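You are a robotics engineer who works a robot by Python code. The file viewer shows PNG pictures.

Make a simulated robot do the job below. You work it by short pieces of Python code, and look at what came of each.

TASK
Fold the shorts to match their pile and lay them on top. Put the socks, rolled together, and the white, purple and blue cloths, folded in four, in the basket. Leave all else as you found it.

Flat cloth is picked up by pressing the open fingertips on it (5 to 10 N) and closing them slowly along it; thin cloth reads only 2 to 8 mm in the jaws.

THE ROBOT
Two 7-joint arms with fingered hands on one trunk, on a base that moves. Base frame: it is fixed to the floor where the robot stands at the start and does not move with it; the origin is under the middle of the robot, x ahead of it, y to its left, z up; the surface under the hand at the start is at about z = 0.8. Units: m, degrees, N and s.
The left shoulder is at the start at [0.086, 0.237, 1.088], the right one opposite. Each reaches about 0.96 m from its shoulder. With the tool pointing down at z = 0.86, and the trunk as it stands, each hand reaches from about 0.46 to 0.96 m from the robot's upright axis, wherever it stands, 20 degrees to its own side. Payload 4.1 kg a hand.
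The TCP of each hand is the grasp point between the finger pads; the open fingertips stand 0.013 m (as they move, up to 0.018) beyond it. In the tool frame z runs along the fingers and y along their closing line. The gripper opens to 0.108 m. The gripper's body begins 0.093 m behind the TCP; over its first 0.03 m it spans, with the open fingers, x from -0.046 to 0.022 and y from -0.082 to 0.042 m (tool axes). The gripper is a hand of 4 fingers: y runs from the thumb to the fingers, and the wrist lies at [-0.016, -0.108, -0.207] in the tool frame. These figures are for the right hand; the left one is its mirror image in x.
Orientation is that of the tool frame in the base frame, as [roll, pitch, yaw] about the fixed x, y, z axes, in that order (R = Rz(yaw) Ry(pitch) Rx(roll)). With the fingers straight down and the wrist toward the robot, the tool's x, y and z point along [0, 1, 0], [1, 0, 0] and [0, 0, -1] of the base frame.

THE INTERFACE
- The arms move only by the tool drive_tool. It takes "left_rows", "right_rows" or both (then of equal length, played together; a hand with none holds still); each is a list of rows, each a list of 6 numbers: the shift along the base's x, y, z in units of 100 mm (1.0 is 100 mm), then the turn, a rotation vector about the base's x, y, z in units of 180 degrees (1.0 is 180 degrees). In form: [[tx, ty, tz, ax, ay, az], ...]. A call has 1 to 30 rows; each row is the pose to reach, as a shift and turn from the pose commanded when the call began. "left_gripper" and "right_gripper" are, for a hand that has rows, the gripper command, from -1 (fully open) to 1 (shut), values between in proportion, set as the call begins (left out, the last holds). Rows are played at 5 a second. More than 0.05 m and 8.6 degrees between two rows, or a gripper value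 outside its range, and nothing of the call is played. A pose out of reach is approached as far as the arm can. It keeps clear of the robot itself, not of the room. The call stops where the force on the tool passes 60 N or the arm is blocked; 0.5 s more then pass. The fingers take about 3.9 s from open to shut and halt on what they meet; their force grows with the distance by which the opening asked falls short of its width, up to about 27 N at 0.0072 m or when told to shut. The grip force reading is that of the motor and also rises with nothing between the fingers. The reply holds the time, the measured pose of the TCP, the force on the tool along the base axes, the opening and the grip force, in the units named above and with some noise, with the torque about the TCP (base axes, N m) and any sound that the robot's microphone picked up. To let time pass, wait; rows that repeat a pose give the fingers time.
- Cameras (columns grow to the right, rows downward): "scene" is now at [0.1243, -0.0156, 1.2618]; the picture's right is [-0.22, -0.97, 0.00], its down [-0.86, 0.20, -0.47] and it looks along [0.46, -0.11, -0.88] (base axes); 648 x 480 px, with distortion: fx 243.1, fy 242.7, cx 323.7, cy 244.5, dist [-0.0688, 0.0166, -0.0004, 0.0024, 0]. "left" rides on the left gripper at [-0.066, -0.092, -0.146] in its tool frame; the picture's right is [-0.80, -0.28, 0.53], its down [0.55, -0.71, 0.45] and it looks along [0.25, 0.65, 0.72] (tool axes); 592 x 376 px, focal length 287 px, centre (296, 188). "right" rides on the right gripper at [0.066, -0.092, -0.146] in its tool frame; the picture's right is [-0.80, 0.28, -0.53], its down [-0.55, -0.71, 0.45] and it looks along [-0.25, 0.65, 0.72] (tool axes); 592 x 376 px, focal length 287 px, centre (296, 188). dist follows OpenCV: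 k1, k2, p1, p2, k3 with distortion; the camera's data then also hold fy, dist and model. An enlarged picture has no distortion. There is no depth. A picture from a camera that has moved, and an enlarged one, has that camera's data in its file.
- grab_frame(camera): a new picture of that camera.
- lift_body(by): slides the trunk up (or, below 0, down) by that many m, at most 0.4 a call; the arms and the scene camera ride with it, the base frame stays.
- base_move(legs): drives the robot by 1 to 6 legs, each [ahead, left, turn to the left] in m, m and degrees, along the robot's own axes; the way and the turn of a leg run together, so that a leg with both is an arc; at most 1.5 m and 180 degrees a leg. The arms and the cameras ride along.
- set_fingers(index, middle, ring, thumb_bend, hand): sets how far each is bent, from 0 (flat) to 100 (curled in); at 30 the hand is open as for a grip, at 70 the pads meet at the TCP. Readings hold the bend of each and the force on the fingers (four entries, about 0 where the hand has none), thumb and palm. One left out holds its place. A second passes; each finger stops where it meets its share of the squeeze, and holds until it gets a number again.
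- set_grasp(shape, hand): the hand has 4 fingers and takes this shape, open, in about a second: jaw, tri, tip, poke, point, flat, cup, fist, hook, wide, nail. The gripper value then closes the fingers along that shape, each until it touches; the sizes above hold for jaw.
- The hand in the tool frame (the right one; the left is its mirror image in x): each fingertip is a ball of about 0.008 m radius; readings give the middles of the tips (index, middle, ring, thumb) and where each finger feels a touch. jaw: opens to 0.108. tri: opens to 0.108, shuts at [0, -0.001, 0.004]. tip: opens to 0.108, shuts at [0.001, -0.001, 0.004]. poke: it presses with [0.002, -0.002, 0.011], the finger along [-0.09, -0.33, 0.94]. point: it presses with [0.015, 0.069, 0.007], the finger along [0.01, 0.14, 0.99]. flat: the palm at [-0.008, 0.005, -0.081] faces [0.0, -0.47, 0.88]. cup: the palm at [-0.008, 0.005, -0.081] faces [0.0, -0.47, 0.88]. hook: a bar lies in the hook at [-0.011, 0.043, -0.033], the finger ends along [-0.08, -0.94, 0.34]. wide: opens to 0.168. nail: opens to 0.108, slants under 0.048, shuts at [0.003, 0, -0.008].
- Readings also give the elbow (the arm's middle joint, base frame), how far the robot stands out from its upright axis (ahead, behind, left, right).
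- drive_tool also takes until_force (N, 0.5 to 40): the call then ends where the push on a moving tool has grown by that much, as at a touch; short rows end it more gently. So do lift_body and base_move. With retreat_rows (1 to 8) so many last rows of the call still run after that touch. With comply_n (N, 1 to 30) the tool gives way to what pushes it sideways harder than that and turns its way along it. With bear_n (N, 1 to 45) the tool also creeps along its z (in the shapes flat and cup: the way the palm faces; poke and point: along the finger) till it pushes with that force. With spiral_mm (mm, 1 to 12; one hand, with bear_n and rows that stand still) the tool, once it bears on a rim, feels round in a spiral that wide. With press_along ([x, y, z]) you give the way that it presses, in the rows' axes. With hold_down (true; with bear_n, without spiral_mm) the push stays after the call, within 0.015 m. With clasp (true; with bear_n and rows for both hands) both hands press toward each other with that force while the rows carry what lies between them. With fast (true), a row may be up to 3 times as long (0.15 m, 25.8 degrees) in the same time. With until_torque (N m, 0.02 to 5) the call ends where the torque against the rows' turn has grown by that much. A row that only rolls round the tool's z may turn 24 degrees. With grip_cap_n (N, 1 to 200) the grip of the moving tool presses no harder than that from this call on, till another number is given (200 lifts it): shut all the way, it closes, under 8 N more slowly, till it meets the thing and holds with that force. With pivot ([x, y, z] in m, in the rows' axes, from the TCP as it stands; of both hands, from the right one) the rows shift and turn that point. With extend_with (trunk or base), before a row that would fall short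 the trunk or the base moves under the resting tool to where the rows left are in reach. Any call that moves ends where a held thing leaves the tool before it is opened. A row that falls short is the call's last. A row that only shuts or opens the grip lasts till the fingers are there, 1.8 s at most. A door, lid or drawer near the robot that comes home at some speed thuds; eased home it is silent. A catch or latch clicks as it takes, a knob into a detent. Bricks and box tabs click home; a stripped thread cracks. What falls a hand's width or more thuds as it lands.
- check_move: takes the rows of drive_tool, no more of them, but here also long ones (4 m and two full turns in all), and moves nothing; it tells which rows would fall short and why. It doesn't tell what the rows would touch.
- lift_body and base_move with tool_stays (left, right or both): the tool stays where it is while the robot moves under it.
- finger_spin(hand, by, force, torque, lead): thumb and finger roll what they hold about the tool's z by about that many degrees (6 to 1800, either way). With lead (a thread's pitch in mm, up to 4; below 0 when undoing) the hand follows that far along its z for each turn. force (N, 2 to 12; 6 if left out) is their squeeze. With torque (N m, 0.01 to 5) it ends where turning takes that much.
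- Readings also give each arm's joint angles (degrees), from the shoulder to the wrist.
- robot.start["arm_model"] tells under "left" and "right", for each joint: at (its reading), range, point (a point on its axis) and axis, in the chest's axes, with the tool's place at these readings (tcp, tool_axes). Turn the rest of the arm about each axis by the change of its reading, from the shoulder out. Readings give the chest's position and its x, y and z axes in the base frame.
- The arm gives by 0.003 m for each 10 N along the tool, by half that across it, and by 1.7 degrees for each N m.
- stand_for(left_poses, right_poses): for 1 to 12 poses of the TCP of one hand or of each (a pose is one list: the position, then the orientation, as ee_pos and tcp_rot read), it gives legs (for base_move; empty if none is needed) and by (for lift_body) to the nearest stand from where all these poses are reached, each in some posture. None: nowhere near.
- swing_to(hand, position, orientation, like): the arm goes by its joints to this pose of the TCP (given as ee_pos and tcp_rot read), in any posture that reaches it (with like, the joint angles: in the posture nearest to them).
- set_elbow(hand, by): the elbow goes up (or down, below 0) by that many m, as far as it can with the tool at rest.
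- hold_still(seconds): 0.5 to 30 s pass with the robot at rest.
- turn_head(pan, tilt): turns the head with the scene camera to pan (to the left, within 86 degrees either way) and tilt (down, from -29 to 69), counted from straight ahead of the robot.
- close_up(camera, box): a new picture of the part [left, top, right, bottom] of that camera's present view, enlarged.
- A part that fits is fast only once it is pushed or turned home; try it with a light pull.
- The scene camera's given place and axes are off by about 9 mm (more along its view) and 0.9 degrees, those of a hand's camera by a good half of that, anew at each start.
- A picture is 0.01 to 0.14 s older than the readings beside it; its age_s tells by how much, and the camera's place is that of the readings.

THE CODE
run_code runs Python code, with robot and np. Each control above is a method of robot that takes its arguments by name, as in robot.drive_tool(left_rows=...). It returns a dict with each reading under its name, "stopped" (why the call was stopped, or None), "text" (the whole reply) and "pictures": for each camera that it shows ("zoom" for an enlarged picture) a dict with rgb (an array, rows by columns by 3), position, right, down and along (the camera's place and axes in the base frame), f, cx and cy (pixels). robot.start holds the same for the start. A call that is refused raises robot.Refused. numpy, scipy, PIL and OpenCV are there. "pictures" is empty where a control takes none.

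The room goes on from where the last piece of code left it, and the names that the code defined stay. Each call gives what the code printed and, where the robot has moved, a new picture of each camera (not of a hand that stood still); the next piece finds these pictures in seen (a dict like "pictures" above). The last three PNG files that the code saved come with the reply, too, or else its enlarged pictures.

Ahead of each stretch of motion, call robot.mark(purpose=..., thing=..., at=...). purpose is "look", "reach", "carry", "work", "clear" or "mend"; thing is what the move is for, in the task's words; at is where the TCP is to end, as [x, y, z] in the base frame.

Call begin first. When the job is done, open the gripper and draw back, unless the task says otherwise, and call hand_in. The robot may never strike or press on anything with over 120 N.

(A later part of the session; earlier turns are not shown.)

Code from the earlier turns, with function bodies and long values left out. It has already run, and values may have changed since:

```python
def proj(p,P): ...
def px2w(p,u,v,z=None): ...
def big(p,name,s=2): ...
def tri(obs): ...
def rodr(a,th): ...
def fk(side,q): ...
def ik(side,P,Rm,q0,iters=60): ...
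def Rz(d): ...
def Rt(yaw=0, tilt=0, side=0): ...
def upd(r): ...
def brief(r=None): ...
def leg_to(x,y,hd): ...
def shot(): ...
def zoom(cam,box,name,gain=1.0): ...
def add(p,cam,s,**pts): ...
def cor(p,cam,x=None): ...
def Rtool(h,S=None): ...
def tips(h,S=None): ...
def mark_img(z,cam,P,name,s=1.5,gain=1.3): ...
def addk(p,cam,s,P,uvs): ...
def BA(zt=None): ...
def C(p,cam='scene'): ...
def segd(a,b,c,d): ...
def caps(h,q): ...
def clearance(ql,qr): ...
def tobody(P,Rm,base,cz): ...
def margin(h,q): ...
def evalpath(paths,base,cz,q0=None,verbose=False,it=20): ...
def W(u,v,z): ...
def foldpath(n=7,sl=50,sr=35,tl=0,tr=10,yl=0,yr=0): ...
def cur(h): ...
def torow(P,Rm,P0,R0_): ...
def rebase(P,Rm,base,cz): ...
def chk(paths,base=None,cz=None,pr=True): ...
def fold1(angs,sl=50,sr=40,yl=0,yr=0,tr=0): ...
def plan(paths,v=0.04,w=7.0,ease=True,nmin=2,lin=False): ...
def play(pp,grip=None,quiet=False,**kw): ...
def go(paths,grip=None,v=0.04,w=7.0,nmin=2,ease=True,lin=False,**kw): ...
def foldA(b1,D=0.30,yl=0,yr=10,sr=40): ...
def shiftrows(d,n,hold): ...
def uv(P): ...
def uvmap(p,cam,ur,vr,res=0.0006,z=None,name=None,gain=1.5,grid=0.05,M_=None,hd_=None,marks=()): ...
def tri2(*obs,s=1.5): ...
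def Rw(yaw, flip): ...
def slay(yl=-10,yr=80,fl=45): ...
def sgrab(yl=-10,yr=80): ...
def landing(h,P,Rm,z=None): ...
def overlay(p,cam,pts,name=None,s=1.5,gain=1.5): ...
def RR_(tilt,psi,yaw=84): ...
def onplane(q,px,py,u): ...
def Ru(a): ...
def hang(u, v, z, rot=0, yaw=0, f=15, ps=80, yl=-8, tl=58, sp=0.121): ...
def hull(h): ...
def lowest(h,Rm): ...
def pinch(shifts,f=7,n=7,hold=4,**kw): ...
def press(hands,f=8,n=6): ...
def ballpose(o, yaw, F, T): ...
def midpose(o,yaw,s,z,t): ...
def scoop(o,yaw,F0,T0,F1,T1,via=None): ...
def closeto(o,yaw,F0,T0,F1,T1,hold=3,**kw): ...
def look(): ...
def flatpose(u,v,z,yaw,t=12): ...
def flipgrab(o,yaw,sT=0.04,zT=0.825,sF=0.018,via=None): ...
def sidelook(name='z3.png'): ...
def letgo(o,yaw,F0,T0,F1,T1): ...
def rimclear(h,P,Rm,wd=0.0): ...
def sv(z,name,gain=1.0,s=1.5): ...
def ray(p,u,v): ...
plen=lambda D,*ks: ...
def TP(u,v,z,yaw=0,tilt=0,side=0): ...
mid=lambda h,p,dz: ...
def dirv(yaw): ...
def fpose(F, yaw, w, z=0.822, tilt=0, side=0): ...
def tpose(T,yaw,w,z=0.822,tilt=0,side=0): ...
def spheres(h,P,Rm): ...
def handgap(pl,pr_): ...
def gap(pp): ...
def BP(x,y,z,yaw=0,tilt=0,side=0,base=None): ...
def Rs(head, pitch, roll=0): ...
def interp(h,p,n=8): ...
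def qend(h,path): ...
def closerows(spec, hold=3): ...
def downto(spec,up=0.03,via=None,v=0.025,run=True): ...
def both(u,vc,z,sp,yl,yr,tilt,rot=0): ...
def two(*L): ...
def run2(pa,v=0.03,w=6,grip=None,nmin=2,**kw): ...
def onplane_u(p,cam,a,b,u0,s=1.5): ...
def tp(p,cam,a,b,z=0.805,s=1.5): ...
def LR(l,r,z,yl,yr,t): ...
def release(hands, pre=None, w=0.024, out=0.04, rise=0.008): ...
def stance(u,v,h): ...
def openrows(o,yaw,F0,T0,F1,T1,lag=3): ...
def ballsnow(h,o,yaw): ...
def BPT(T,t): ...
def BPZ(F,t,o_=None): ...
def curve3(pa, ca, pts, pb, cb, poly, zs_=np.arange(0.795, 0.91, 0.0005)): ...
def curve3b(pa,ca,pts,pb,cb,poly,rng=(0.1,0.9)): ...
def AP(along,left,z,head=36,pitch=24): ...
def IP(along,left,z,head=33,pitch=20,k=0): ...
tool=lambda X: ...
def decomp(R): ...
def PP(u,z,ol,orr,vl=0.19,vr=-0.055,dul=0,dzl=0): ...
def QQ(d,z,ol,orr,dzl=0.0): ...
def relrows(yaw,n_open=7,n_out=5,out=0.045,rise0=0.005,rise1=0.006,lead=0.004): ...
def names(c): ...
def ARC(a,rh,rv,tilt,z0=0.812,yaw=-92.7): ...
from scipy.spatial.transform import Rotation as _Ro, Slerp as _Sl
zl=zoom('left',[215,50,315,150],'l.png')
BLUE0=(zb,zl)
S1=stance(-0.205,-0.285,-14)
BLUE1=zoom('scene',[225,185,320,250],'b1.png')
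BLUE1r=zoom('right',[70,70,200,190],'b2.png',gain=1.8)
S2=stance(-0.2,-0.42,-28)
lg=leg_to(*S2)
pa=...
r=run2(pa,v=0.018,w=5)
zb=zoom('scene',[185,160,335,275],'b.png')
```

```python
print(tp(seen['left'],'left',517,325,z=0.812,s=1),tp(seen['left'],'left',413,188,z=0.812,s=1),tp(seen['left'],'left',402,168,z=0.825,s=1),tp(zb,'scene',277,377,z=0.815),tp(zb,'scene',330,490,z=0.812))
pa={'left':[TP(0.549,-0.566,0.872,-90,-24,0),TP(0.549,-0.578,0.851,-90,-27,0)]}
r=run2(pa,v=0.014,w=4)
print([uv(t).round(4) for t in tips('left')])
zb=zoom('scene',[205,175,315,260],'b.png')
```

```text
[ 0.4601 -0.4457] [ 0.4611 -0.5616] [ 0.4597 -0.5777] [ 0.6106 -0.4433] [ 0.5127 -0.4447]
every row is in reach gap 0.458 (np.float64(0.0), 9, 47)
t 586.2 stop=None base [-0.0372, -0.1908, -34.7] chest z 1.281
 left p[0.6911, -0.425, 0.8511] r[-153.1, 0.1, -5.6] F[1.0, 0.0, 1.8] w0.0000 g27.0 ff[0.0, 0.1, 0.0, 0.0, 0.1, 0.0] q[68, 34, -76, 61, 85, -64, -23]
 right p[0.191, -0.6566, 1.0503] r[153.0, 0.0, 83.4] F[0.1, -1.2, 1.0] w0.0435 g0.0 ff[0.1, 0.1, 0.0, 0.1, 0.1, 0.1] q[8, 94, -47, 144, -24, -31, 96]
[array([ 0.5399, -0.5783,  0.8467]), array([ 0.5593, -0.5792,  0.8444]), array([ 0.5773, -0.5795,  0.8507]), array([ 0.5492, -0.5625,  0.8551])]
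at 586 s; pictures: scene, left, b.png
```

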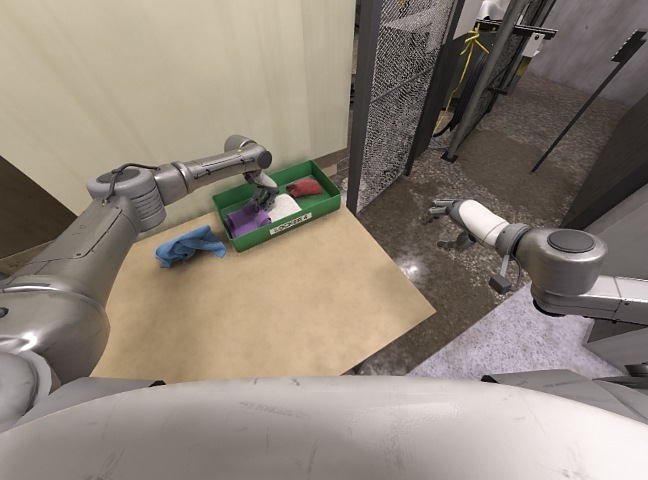

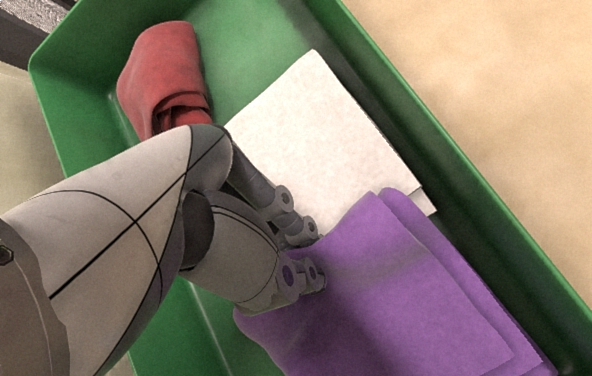

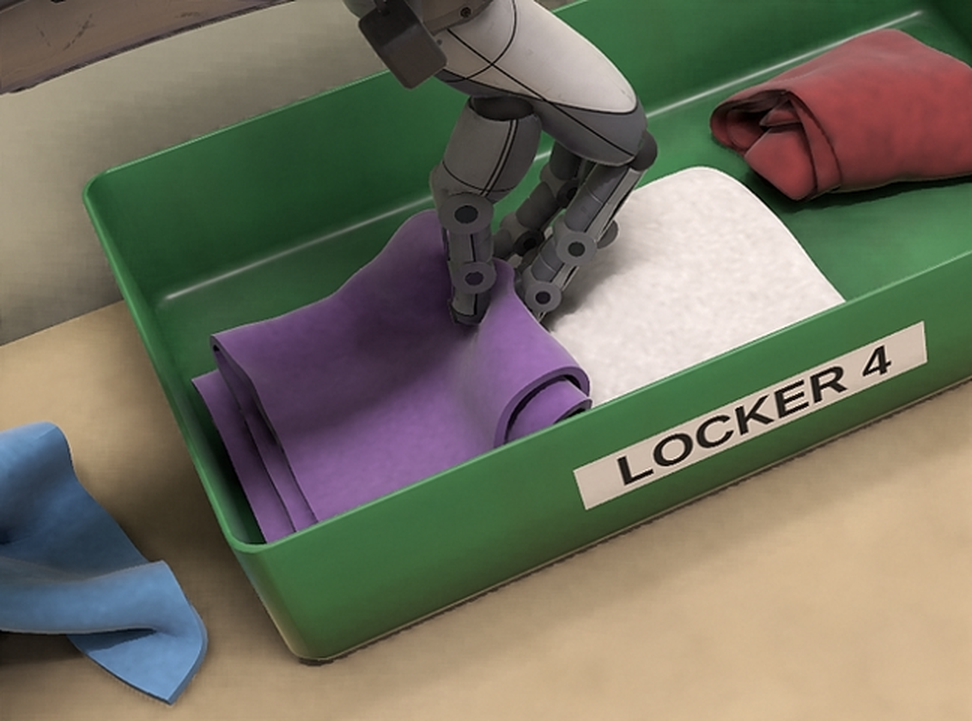

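```python
o5=(0.549,-0.578)
print(ballsnow('left',o5,-90))
rows,w1=openrows(o5,-90,(-0.001,0.8455),(0.013,0.853),(-0.038,0.850),(0.012,0.856),lag=3)
print(w1,[(uv(p[0]).round(3),decomp(p[1])[0][1]) for p in rows[::3]])
Pe,Re=rows[-1][0],rows[-1][1]
Pt,Rtt=TP(0.535,-0.575,0.955,-88,2,0)
sl=_Sl([0,1],_Ro.from_matrix([Re,Rtt]))
more=[]
for f,g in [(0.08,0.0),(0.25,0.0),(0.5,0.15),(0.75,0.5),(0.92,0.85),(1,1)]:
    p=Pe.copy(); p[2]=Pe[2]+(Pt[2]-Pe[2])*f; p[:2]=Pe[:2]+(Pt[:2]-Pe[:2])*g
    more.append((p,sl(g*0.7+f*0.3).as_matrix()))
robot.mark(purpose='clear',thing='purple cloth',at=[float(x) for x in Pt])
play({'left':[(a[0],a[1]) for a in rows]+more},grip={'left':w1})
zb=zoom('scene',[205,165,325,260],'b.png')
```

```text
((-0.0007500000000001394, 0.84555), (0.015499999999999958, 0.8551))
0.03485871324805669 [(array([ 0.549, -0.574,  0.852]), np.float64(-28.2)), (array([ 0.549, -0.576,  0.853]), np.float64(-19.9)), (array([ 0.549, -0.585,  0.855]), np.float64(-9.7))]
t 589.8 stop=None base [-0.0372, -0.1909, -34.7] chest z 1.280
 left p[0.6768, -0.4204, 0.9551] r[178.1, -0.1, -4.0] F[1.5, 0.6, 0.5] w0.0350 g0.1 ff[0.1, 0.1, 0.0, 0.1, 0.0, 0.1] q[59, 55, -62, 89, 91, -48, -20]
 right p[0.1914, -0.6565, 1.0502] r[153.1, 0.0, 83.3] F[0.7, -1.0, 0.8] w0.0435 g0.0 ff[0.1, 0.0, 0.0, 0.1, 0.0, 0.1] q[8, 94, -47, 144, -24, -31, 96]
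at 590 s; pictures: scene, left, b.png
```

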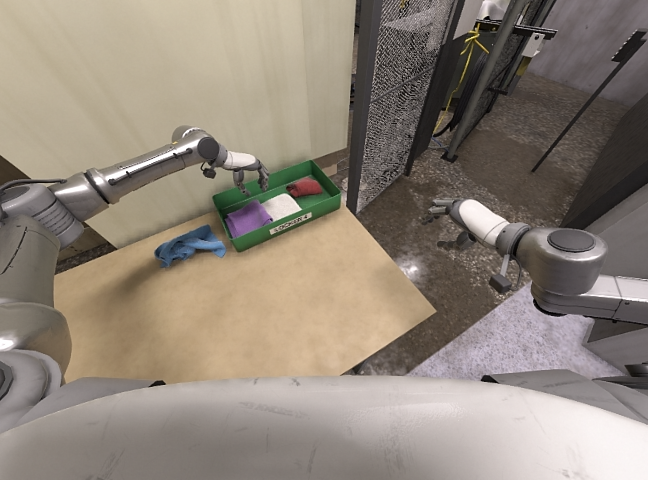

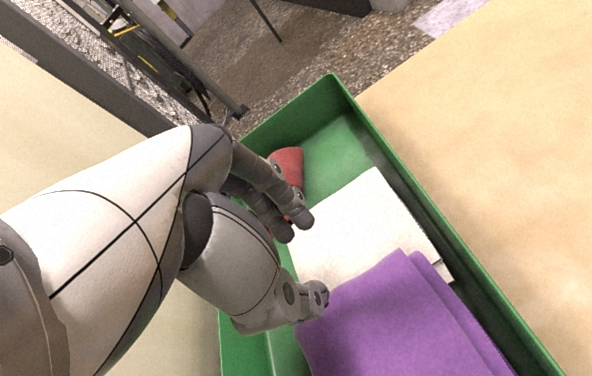

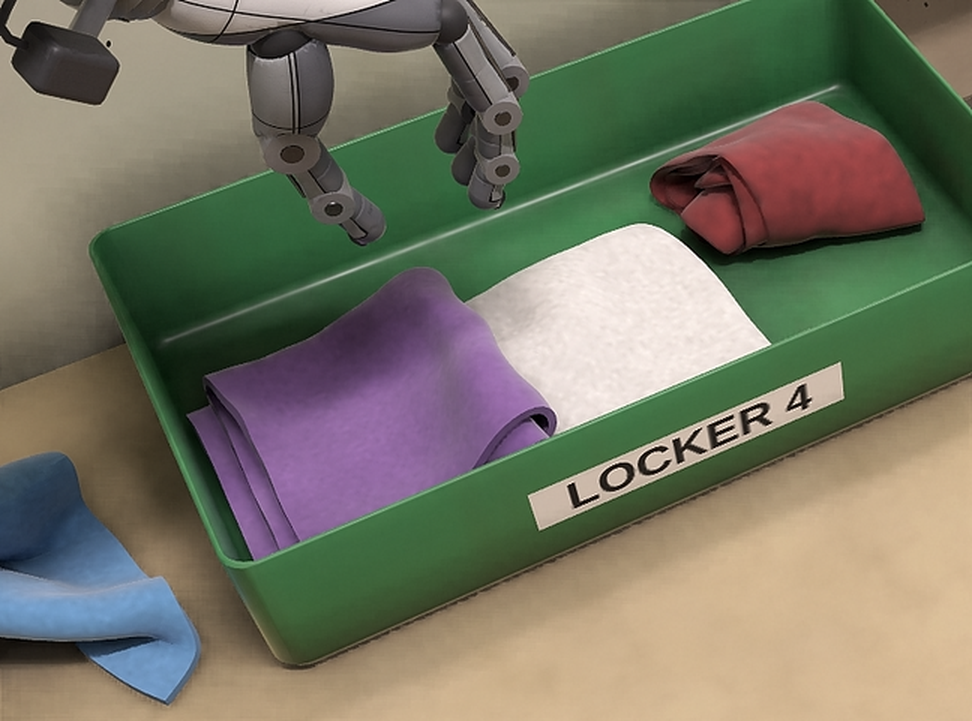

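```python
BLUE2=zoom('scene',[145,212,240,283],'b2.png',gain=1.35)
sv(BLUE0[1],'b0l.png',gain=1.2)
BLUE2r=zoom('right',[0,0,70,90],'b2r.png',gain=2)
b0,bl0=BLUE0
A=tri2((b0,'scene',122,391),(bl0,'left',560,504),(BLUE1,'scene',218,473)); print('A',uv(A[0]),A[1])
B=tri2((b0,'scene',753,527),(bl0,'left',592,98),(BLUE1,'scene',807,495),(BLUE1r,'right',457,470)); print('B',uv(B[0]),B[1])
C=tri2((b0,'scene',362,419),(bl0,'left',549,350),(BLUE1,'scene',450,458)); print('C',uv(C[0]),C[1])
D=tri2((b0,'scene',400,171),(bl0,'left',294,434)); print('D',uv(D[0]),D[1])
```

```text
A [ 0.5266 -0.1857  0.8041] 4.5
B [ 0.4583 -0.3895  0.802 ] 3.8
C [ 0.5125 -0.2677  0.8012] 4.2
D [ 0.6308 -0.31    0.8066] 3.7
at 590 s; pictures: b2.png, b0l.png, b2r.png
```

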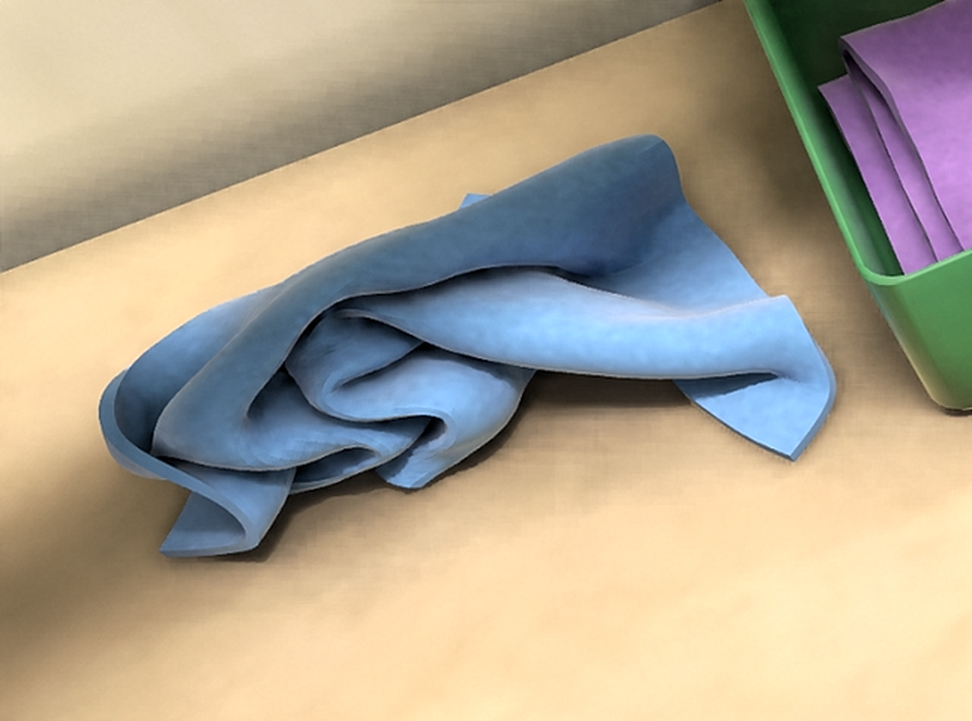

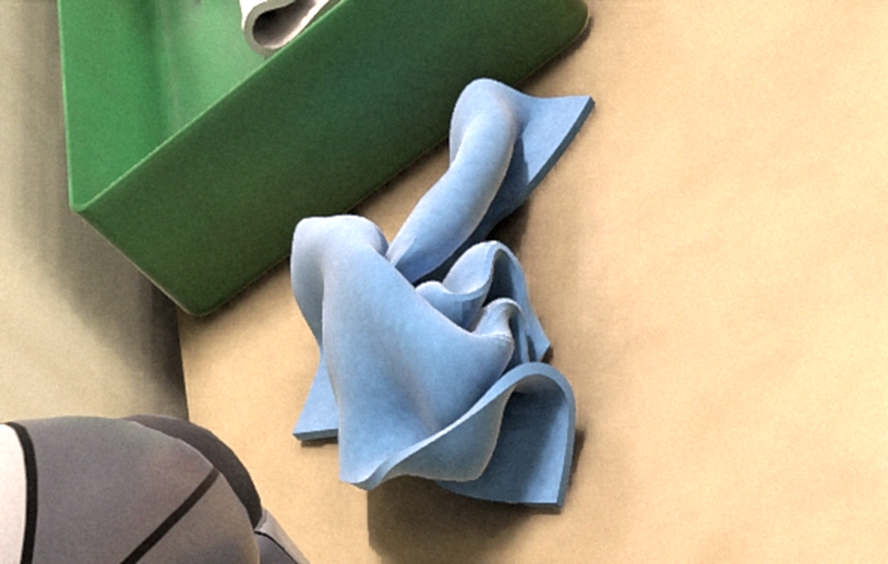

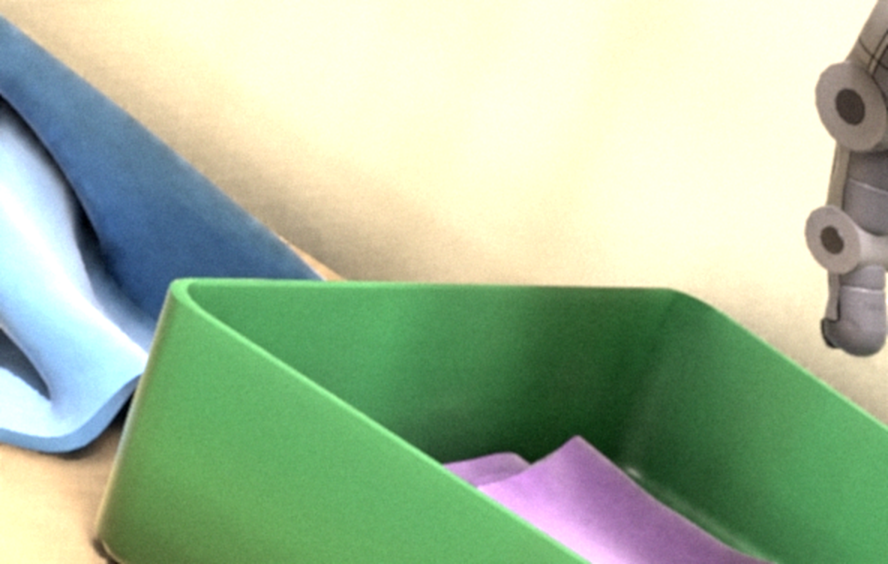

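```python
cA,cB,cC,cD=[uv(x[0]) for x in (A,B,C,D)]
S3=stance(-0.24,-0.24,0)
robot.mark(purpose='reach',thing='blue cloth',at=[float(x) for x in TP(cC[0],cC[1],0.815)[0]])
lg=leg_to(*S3); print(lg)
r=robot.base_move(legs=[lg]); upd(r); brief(r)
for h in ['left','right']: print(uv(cur(h)[0]))
def pix(p,Pw):
    d=np.array(Pw)-np.array(p['position']); x=d@np.array(p['right']); y=d@np.array(p['down']); z=d@np.array(p['along'])
    return np.array([p['cx']+p['f']*x/z,p['cy']+p['f']*y/z])
def zat(cam,u,v,z,half,name,gain=1.3):
    p=robot.grab_frame(camera=cam)['pictures'][cam]
    c=pix(p,TP(u,v,z)[0]); Hh,Ww=p['rgb'].shape[:2]
    hw=half; hh=half*Hh/Ww
    l=int(np.clip(c[0]-hw,0,Ww-2*hw)); t=int(np.clip(c[1]-hh,0,Hh-2*hh))
    return zoom(cam,[l,t,int(l+2*hw),int(t+2*hh)],name,gain)
Zs=zat('scene',0.53,-0.30,0.82,48,'s.png'); Zl=zat('left',0.53,-0.29,0.82,110,'l.png'); Zr=zat('right',0.53,-0.30,0.82,85,'r.png',1.9)
```

```text
[-0.08530263498980377, 0.16457305570339678, 28.900000000000002]
t 592.3 stop=None base [-0.0598, -0.0027, -5.9] chest z 1.280
 left p[0.6792, 0.1375, 0.955] r[178.1, -0.1, 24.6] F[0.7, 1.5, -1.7] w0.0350 g0.0 ff[0.0, 0.1, 0.0, 0.0, 0.0, 0.0] q[59, 55, -62, 89, 91, -48, -21]
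 right p[0.366, -0.3027, 1.0501] r[153.1, 0.0, 111.9] F[1.1, 0.0, 0.6] w0.0435 g0.0 ff[0.1, 0.0, 0.0, 0.0, 0.1, 0.0] q[8, 94, -47, 144, -24, -31, 96]
[ 0.4806 -0.0196  0.955 ]
[ 0.2135 -0.4892  1.0501]
at 592 s; pictures: scene, right, left, s.png, l.png, r.png
```

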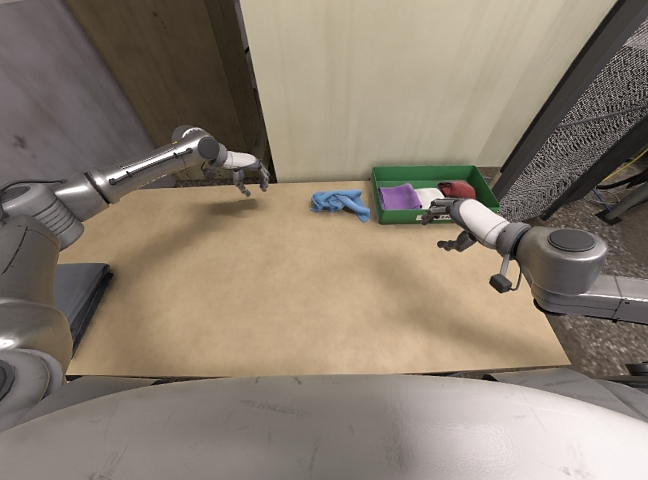

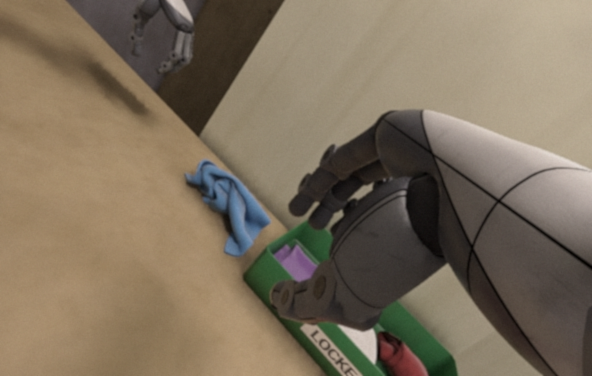

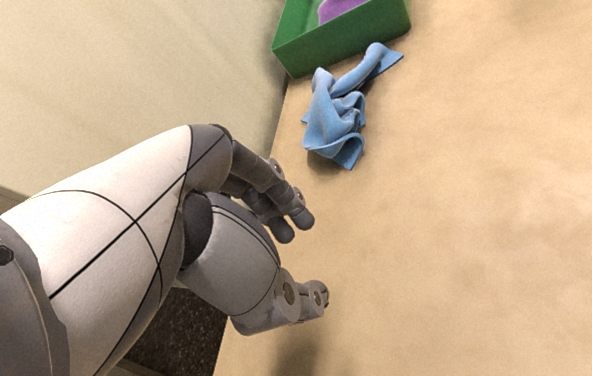

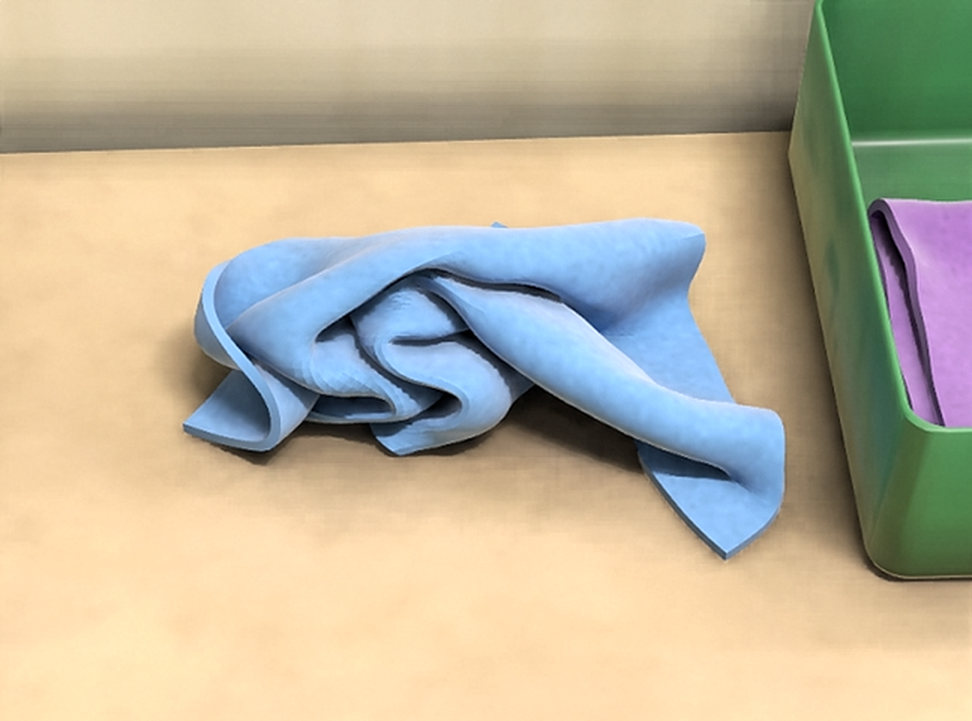

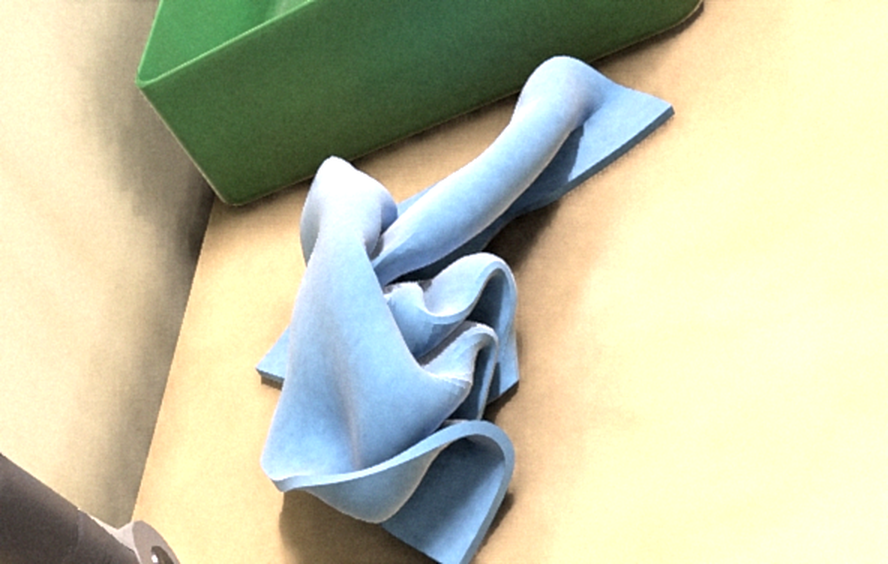

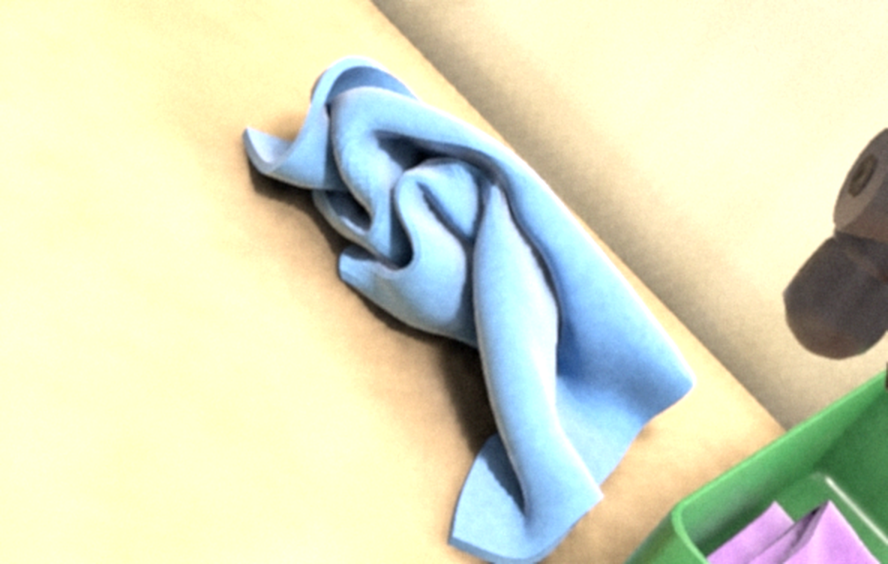

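```python
Zs2=zat('scene',0.535,-0.27,0.815,24,'s.png',1.2); Zl2=zat('left',0.535,-0.27,0.815,50,'l.png',1.2); Zr2=zat('right',0.535,-0.27,0.815,45,'r.png',1.8)
```

```text
at 592 s; pictures: s.png, l.png, r.png
```

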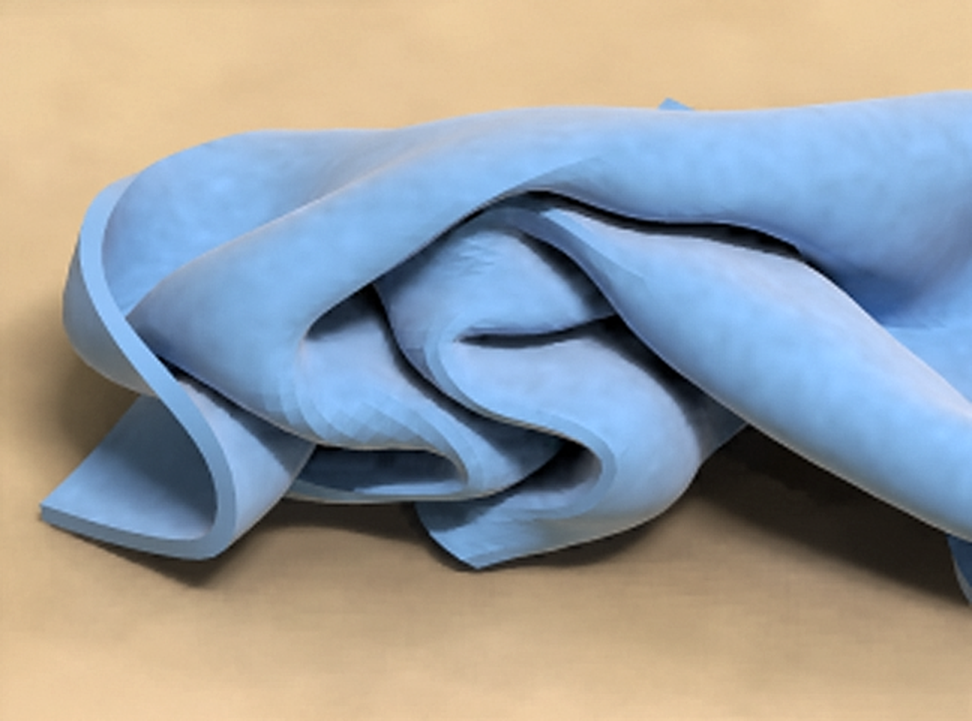

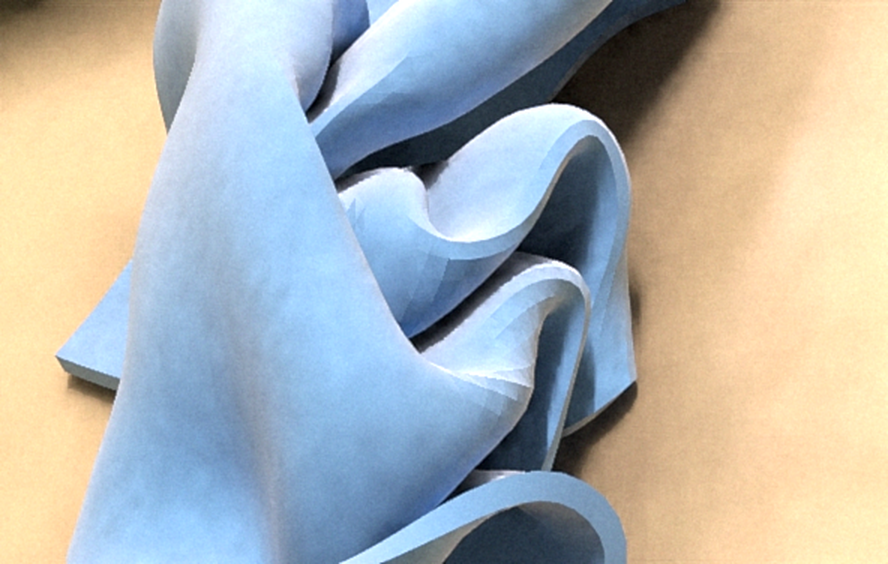

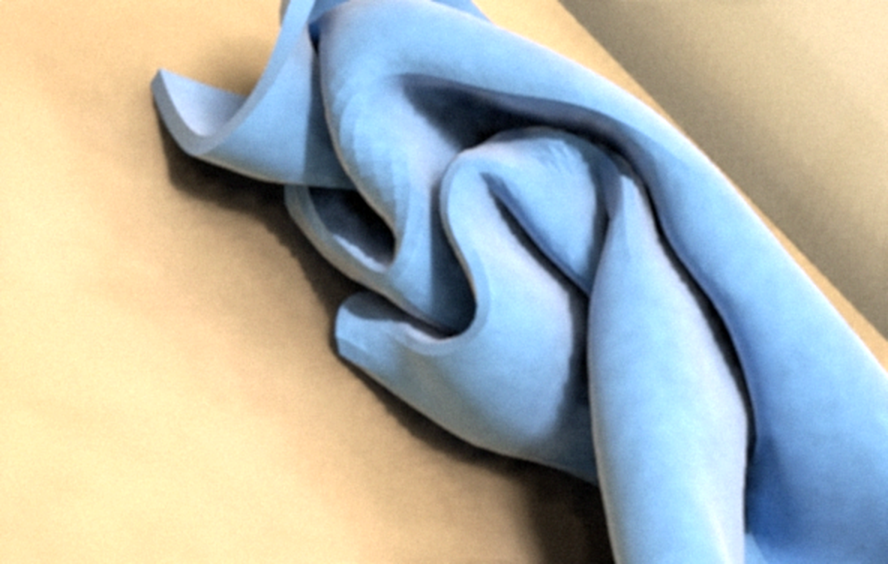

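```python
Zs3=zat('scene',0.55,-0.205,0.815,22,'s.png',1.2); Zl3=zat('left',0.55,-0.205,0.815,52,'l.png',1.2); Zr3=zat('right',0.55,-0.205,0.815,42,'r.png',1.8)
```

```text
at 592 s; pictures: s.png, l.png, r.png
```

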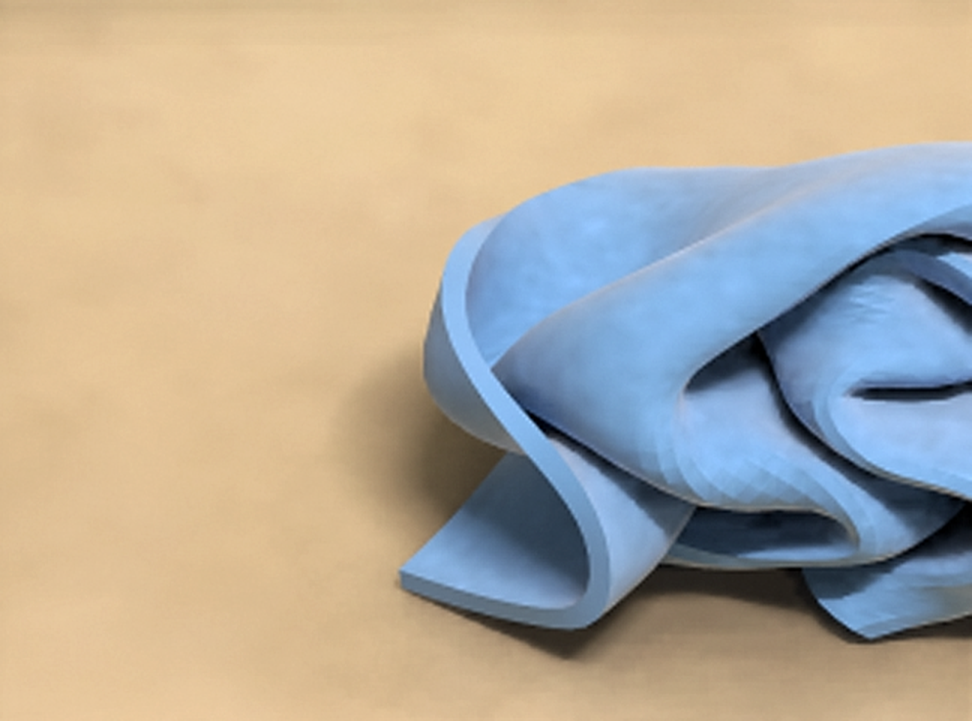

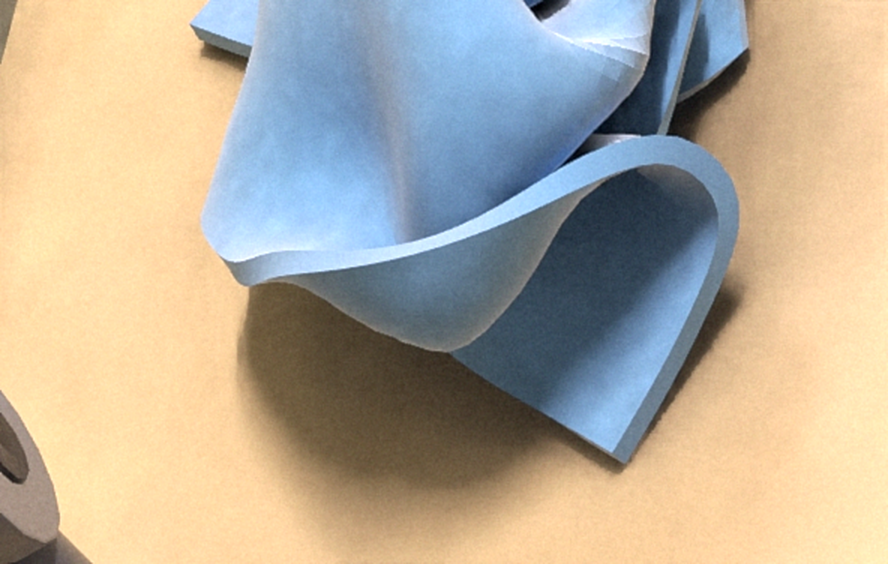

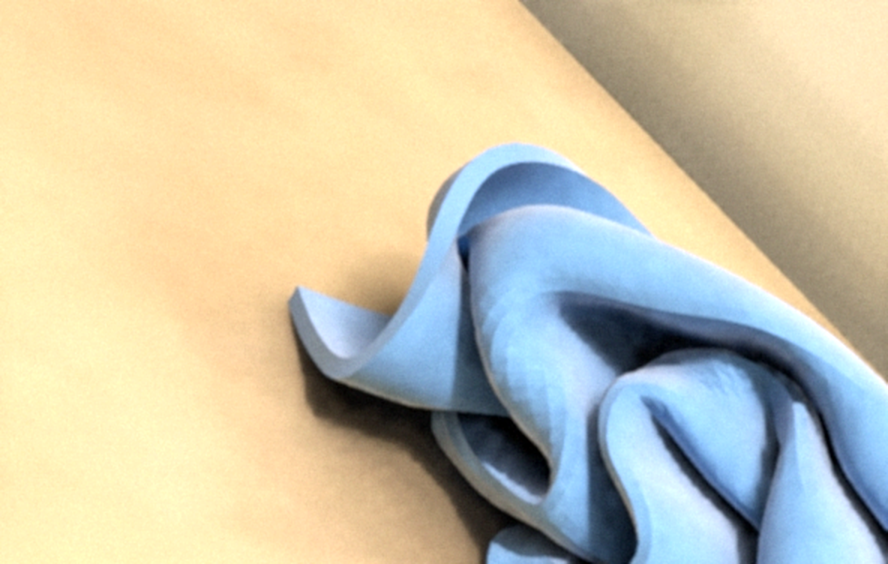

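```python
def triu(*obs):
    Pq,e=tri2(*obs); return uv(Pq), e
print('A top',triu((Zs3,'scene',401,573),(Zl3,'left',617,455),(Zr3,'right',298,288)))
print('A top hand cams',triu((Zl3,'left',617,455),(Zr3,'right',298,288)))
polyS=[(401,581),(500,608),(570,620),(595,605),(598,560),(575,490),(530,435),(490,385),(462,330),(455,280),(470,240),(495,220)]
ptsL=[(660,385),(700,305),(728,235),(722,185),(680,152),(630,155),(560,180),(480,222),(400,254),(310,262),(250,270)]
try:
    out=curve3b(Zl3,'left',ptsL,Zs3,'scene',polyS); print(out)
except Exception as ex: print(ex)
print('edge2',tp(Zl3,'left',450,352,z=0.804),tp(Zs3,'scene',507,453,z=0.804))
print('bulge',triu((Zs3,'scene',445,415),(Zl3,'left',440,345)))
print('D',tp(Zl3,'left',191,26,z=0.805),tp(Zl3,'left',252,47,z=0.805),tp(Zl2,'left',57,357,z=0.805),tp(Zl2,'left',130,262,z=0.805))
```

```text
A top (array([ 0.5291, -0.1881,  0.8028]), np.float64(8.3))
A top hand cams (array([ 0.5286, -0.1892,  0.8021]), np.float64(5.1))
[([0.513, -0.188, 0.819], 4.2), ([0.504, -0.196, 0.825], 0.2), ([0.502, -0.212, 0.822], 0.2), ([0.504, -0.222, 0.822], 0.9), ([0.507, -0.222, 0.831], 0.6), ([0.513, -0.22, 0.836], 0.7), ([0.522, -0.213, 0.841], 0.2), ([0.533, -0.205, 0.845], 0.1), ([0.544, -0.2, 0.848], 0.4), ([0.559, -0.2, 0.851], 0.3), ([0.573, -0.205, 0.846], 2.2)]
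edge2 [ 0.5597 -0.2142] [ 0.5584 -0.2055]
bulge (array([ 0.546 , -0.1961,  0.8276]), np.float64(4.4))
D [ 0.6318 -0.3119] [ 0.6148 -0.3005] [ 0.6316 -0.312 ] [ 0.6181 -0.3322]
at 592 s; pictures: none, as the robot has not moved
```

```python
oA=np.array([0.5315,-0.1945]); yA=-45
def BPz(o,yaw,F,T):
    a=ballpose(tuple(o),yaw,F,T); return (a[0],a[1])
wA=ballpose(tuple(oA),yA,(0,0.8088),(0.052,0.813))[2]; print(wA)
p1=BPz(oA,yA,(0.030,0.865),(0.082,0.866)); p2=BPz(oA,yA,(0.016,0.826),(0.068,0.829)); p3=BPz(oA,yA,(0.002,0.8165),(0.054,0.8205)); p4=BPz(oA,yA,(0,0.8088),(0.052,0.8135))
Pr,Rr=cur('right')
rp=[TP(0.30,-0.45,1.025,29,20,0),TP(0.345,-0.43,1.005,30,15,0),TP(0.355,-0.425,1.0,30,14,0),TP(0.357,-0.424,1.0,30,14,0)]
pa={'left':[p1,p2,p3,p4],'right':rp}
robot.mark(purpose='reach',thing='blue cloth',at=[float(x) for x in p4[0]])
r=run2(pa,v=0.024,w=6,grip={'left':wA})
print([uv(t).round(4) for t in tips('left')])
Zs4=zat('scene',0.53,-0.21,0.82,36,'s.png',1.2); Zl4=zoom('left',[200,110,460,330],'l.png',1.2); Zr4=zat('right',0.53,-0.22,0.82,80,'r.png',1.8)
```

```text
0.036669339654628555
every row is in reach gap 0.217 (np.float64(0.0), np.float64(0.199), 2)
t 595.2 stop=None base [-0.0598, -0.0028, -5.9] chest z 1.282
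 left p[0.6952, -0.0224, 0.8159] r[-175.0, 0.1, 39.2] F[0.8, 0.6, 0.7] w0.0364 g0.0 ff[0.4, 0.0, 0.0, 0.1, 0.1, 0.0] q[60, 27, -72, 67, 64, -43, 9]
 right p[0.514, -0.2524, 1.0001] r[165.9, -0.1, 114.3] F[-0.9, 1.1, -0.4] w0.0435 g0.0 ff[0.0, 0.1, 0.0, 0.0, 0.1, 0.0] q[51, 72, -74, 128, 19, -41, 68]
[array([ 0.5251, -0.201 ,  0.8097]), array([ 0.5371, -0.1882,  0.8091]), array([ 0.5512, -0.1754,  0.814 ]), array([ 0.4945, -0.1562,  0.8149])]
at 595 s; pictures: scene, right, left, s.png, l.png, r.png
```

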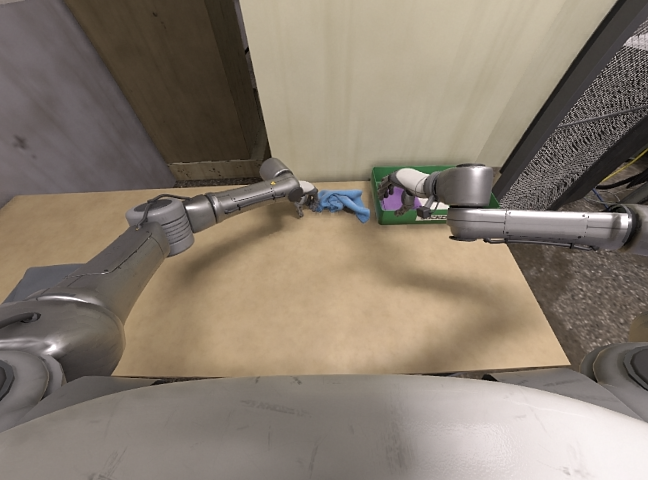

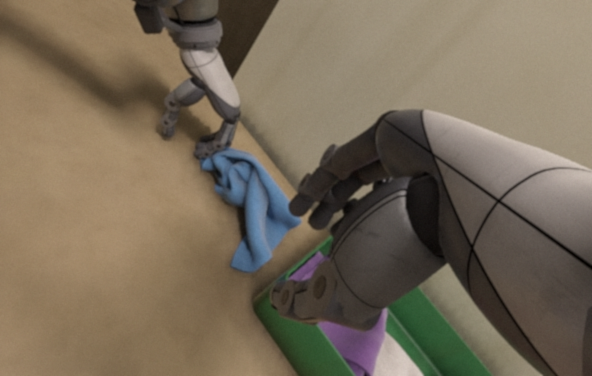

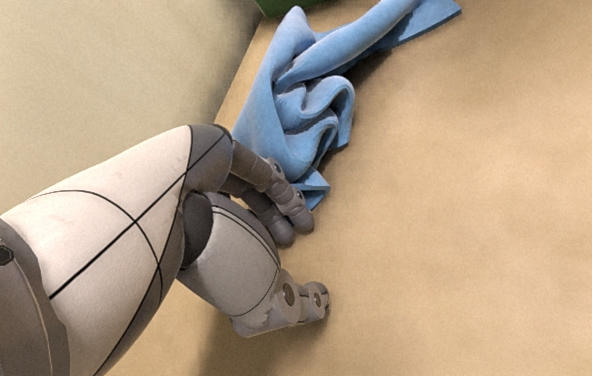

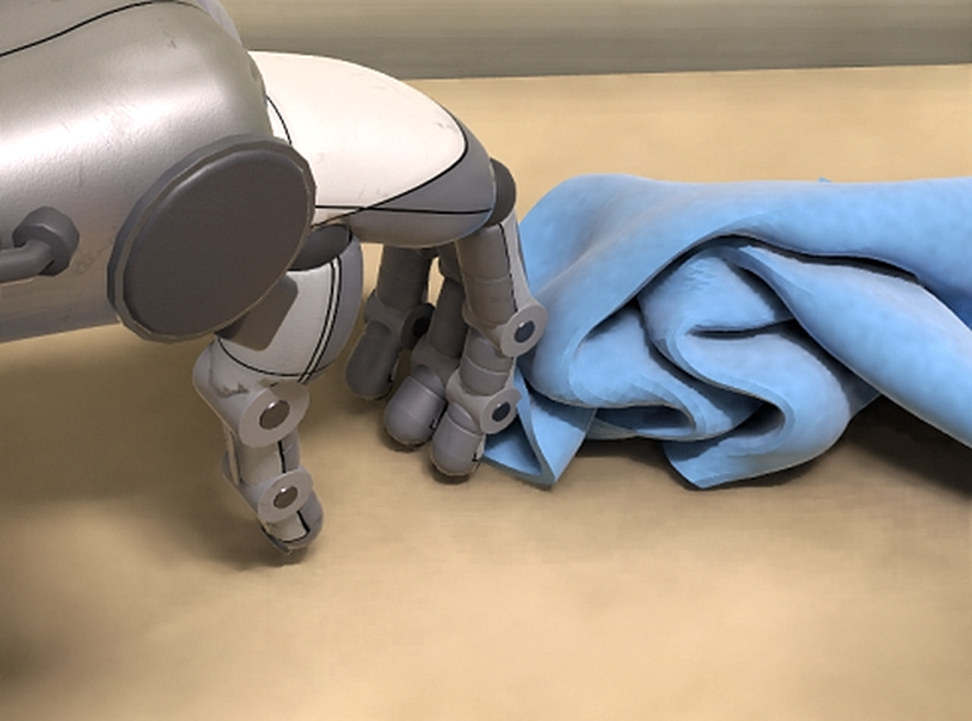

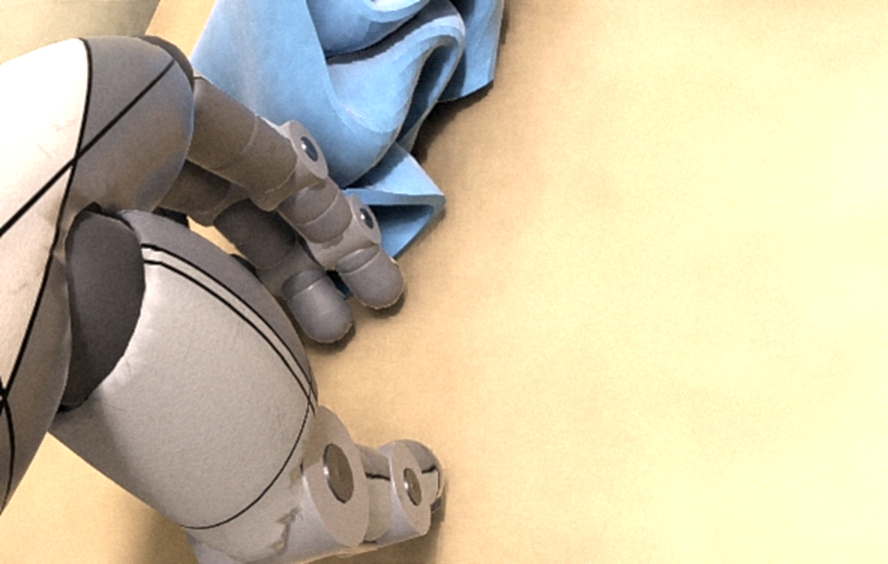

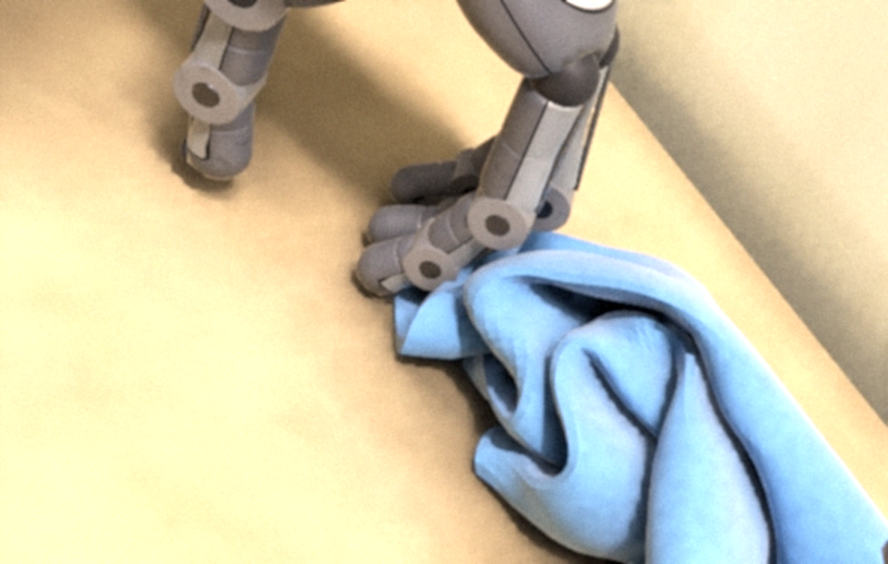

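```python
Pl,Rl=cur('left')
dv=np.array(W(np.cos(np.radians(120)),np.sin(np.radians(120)),0))-np.array(W(0,0,0)); dv[2]=0
rows=[[0,0,-0.012,0,0,0],[0,0,-0.018,0,0,0]]+[[float(dv[0]*s*10),float(dv[1]*s*10),-0.018,0,0,0] for s in [0.003,0.009,0.017,0.026,0.035,0.044,0.051,0.055]]
robot.mark(purpose='work',thing='blue cloth',at=[float(x) for x in Pl+dv*0.055])
r=robot.drive_tool(left_rows=rows); upd(r); brief(r)
print([uv(t).round(4) for t in tips('left')])
Zs4=zat('scene',0.53,-0.19,0.82,36,'s.png',1.2); Zl4=zoom('left',[200,110,460,330],'l.png',1.2); Zr4=zat('right',0.53,-0.20,0.82,80,'r.png',1.8)
```

```text
t 597.7 stop=None base [-0.0598, -0.0028, -6.0] chest z 1.280
 left p[0.6738, 0.0261, 0.816] r[-175.3, 0.1, 39.1] F[1.1, -1.4, 4.3] w0.0357 g0.0 ff[5.2, 0.0, 0.0, 0.1, 0.0, 0.0] q[56, 35, -72, 77, 61, -42, 12]
 right p[0.5146, -0.2527, 1.0004] r[165.9, -0.1, 114.2] F[-0.7, 0.7, -0.5] w0.0435 g0.0 ff[0.1, 0.1, 0.1, 0.1, 0.0, 0.0] q[51, 72, -74, 128, 20, -41, 67]
[array([ 0.4982, -0.1541,  0.8099]), array([ 0.5109, -0.1422,  0.8093]), array([ 0.525 , -0.1294,  0.8142]), array([ 0.4683, -0.1101,  0.8149])]
at 598 s; pictures: scene, left, s.png, l.png, r.png
```

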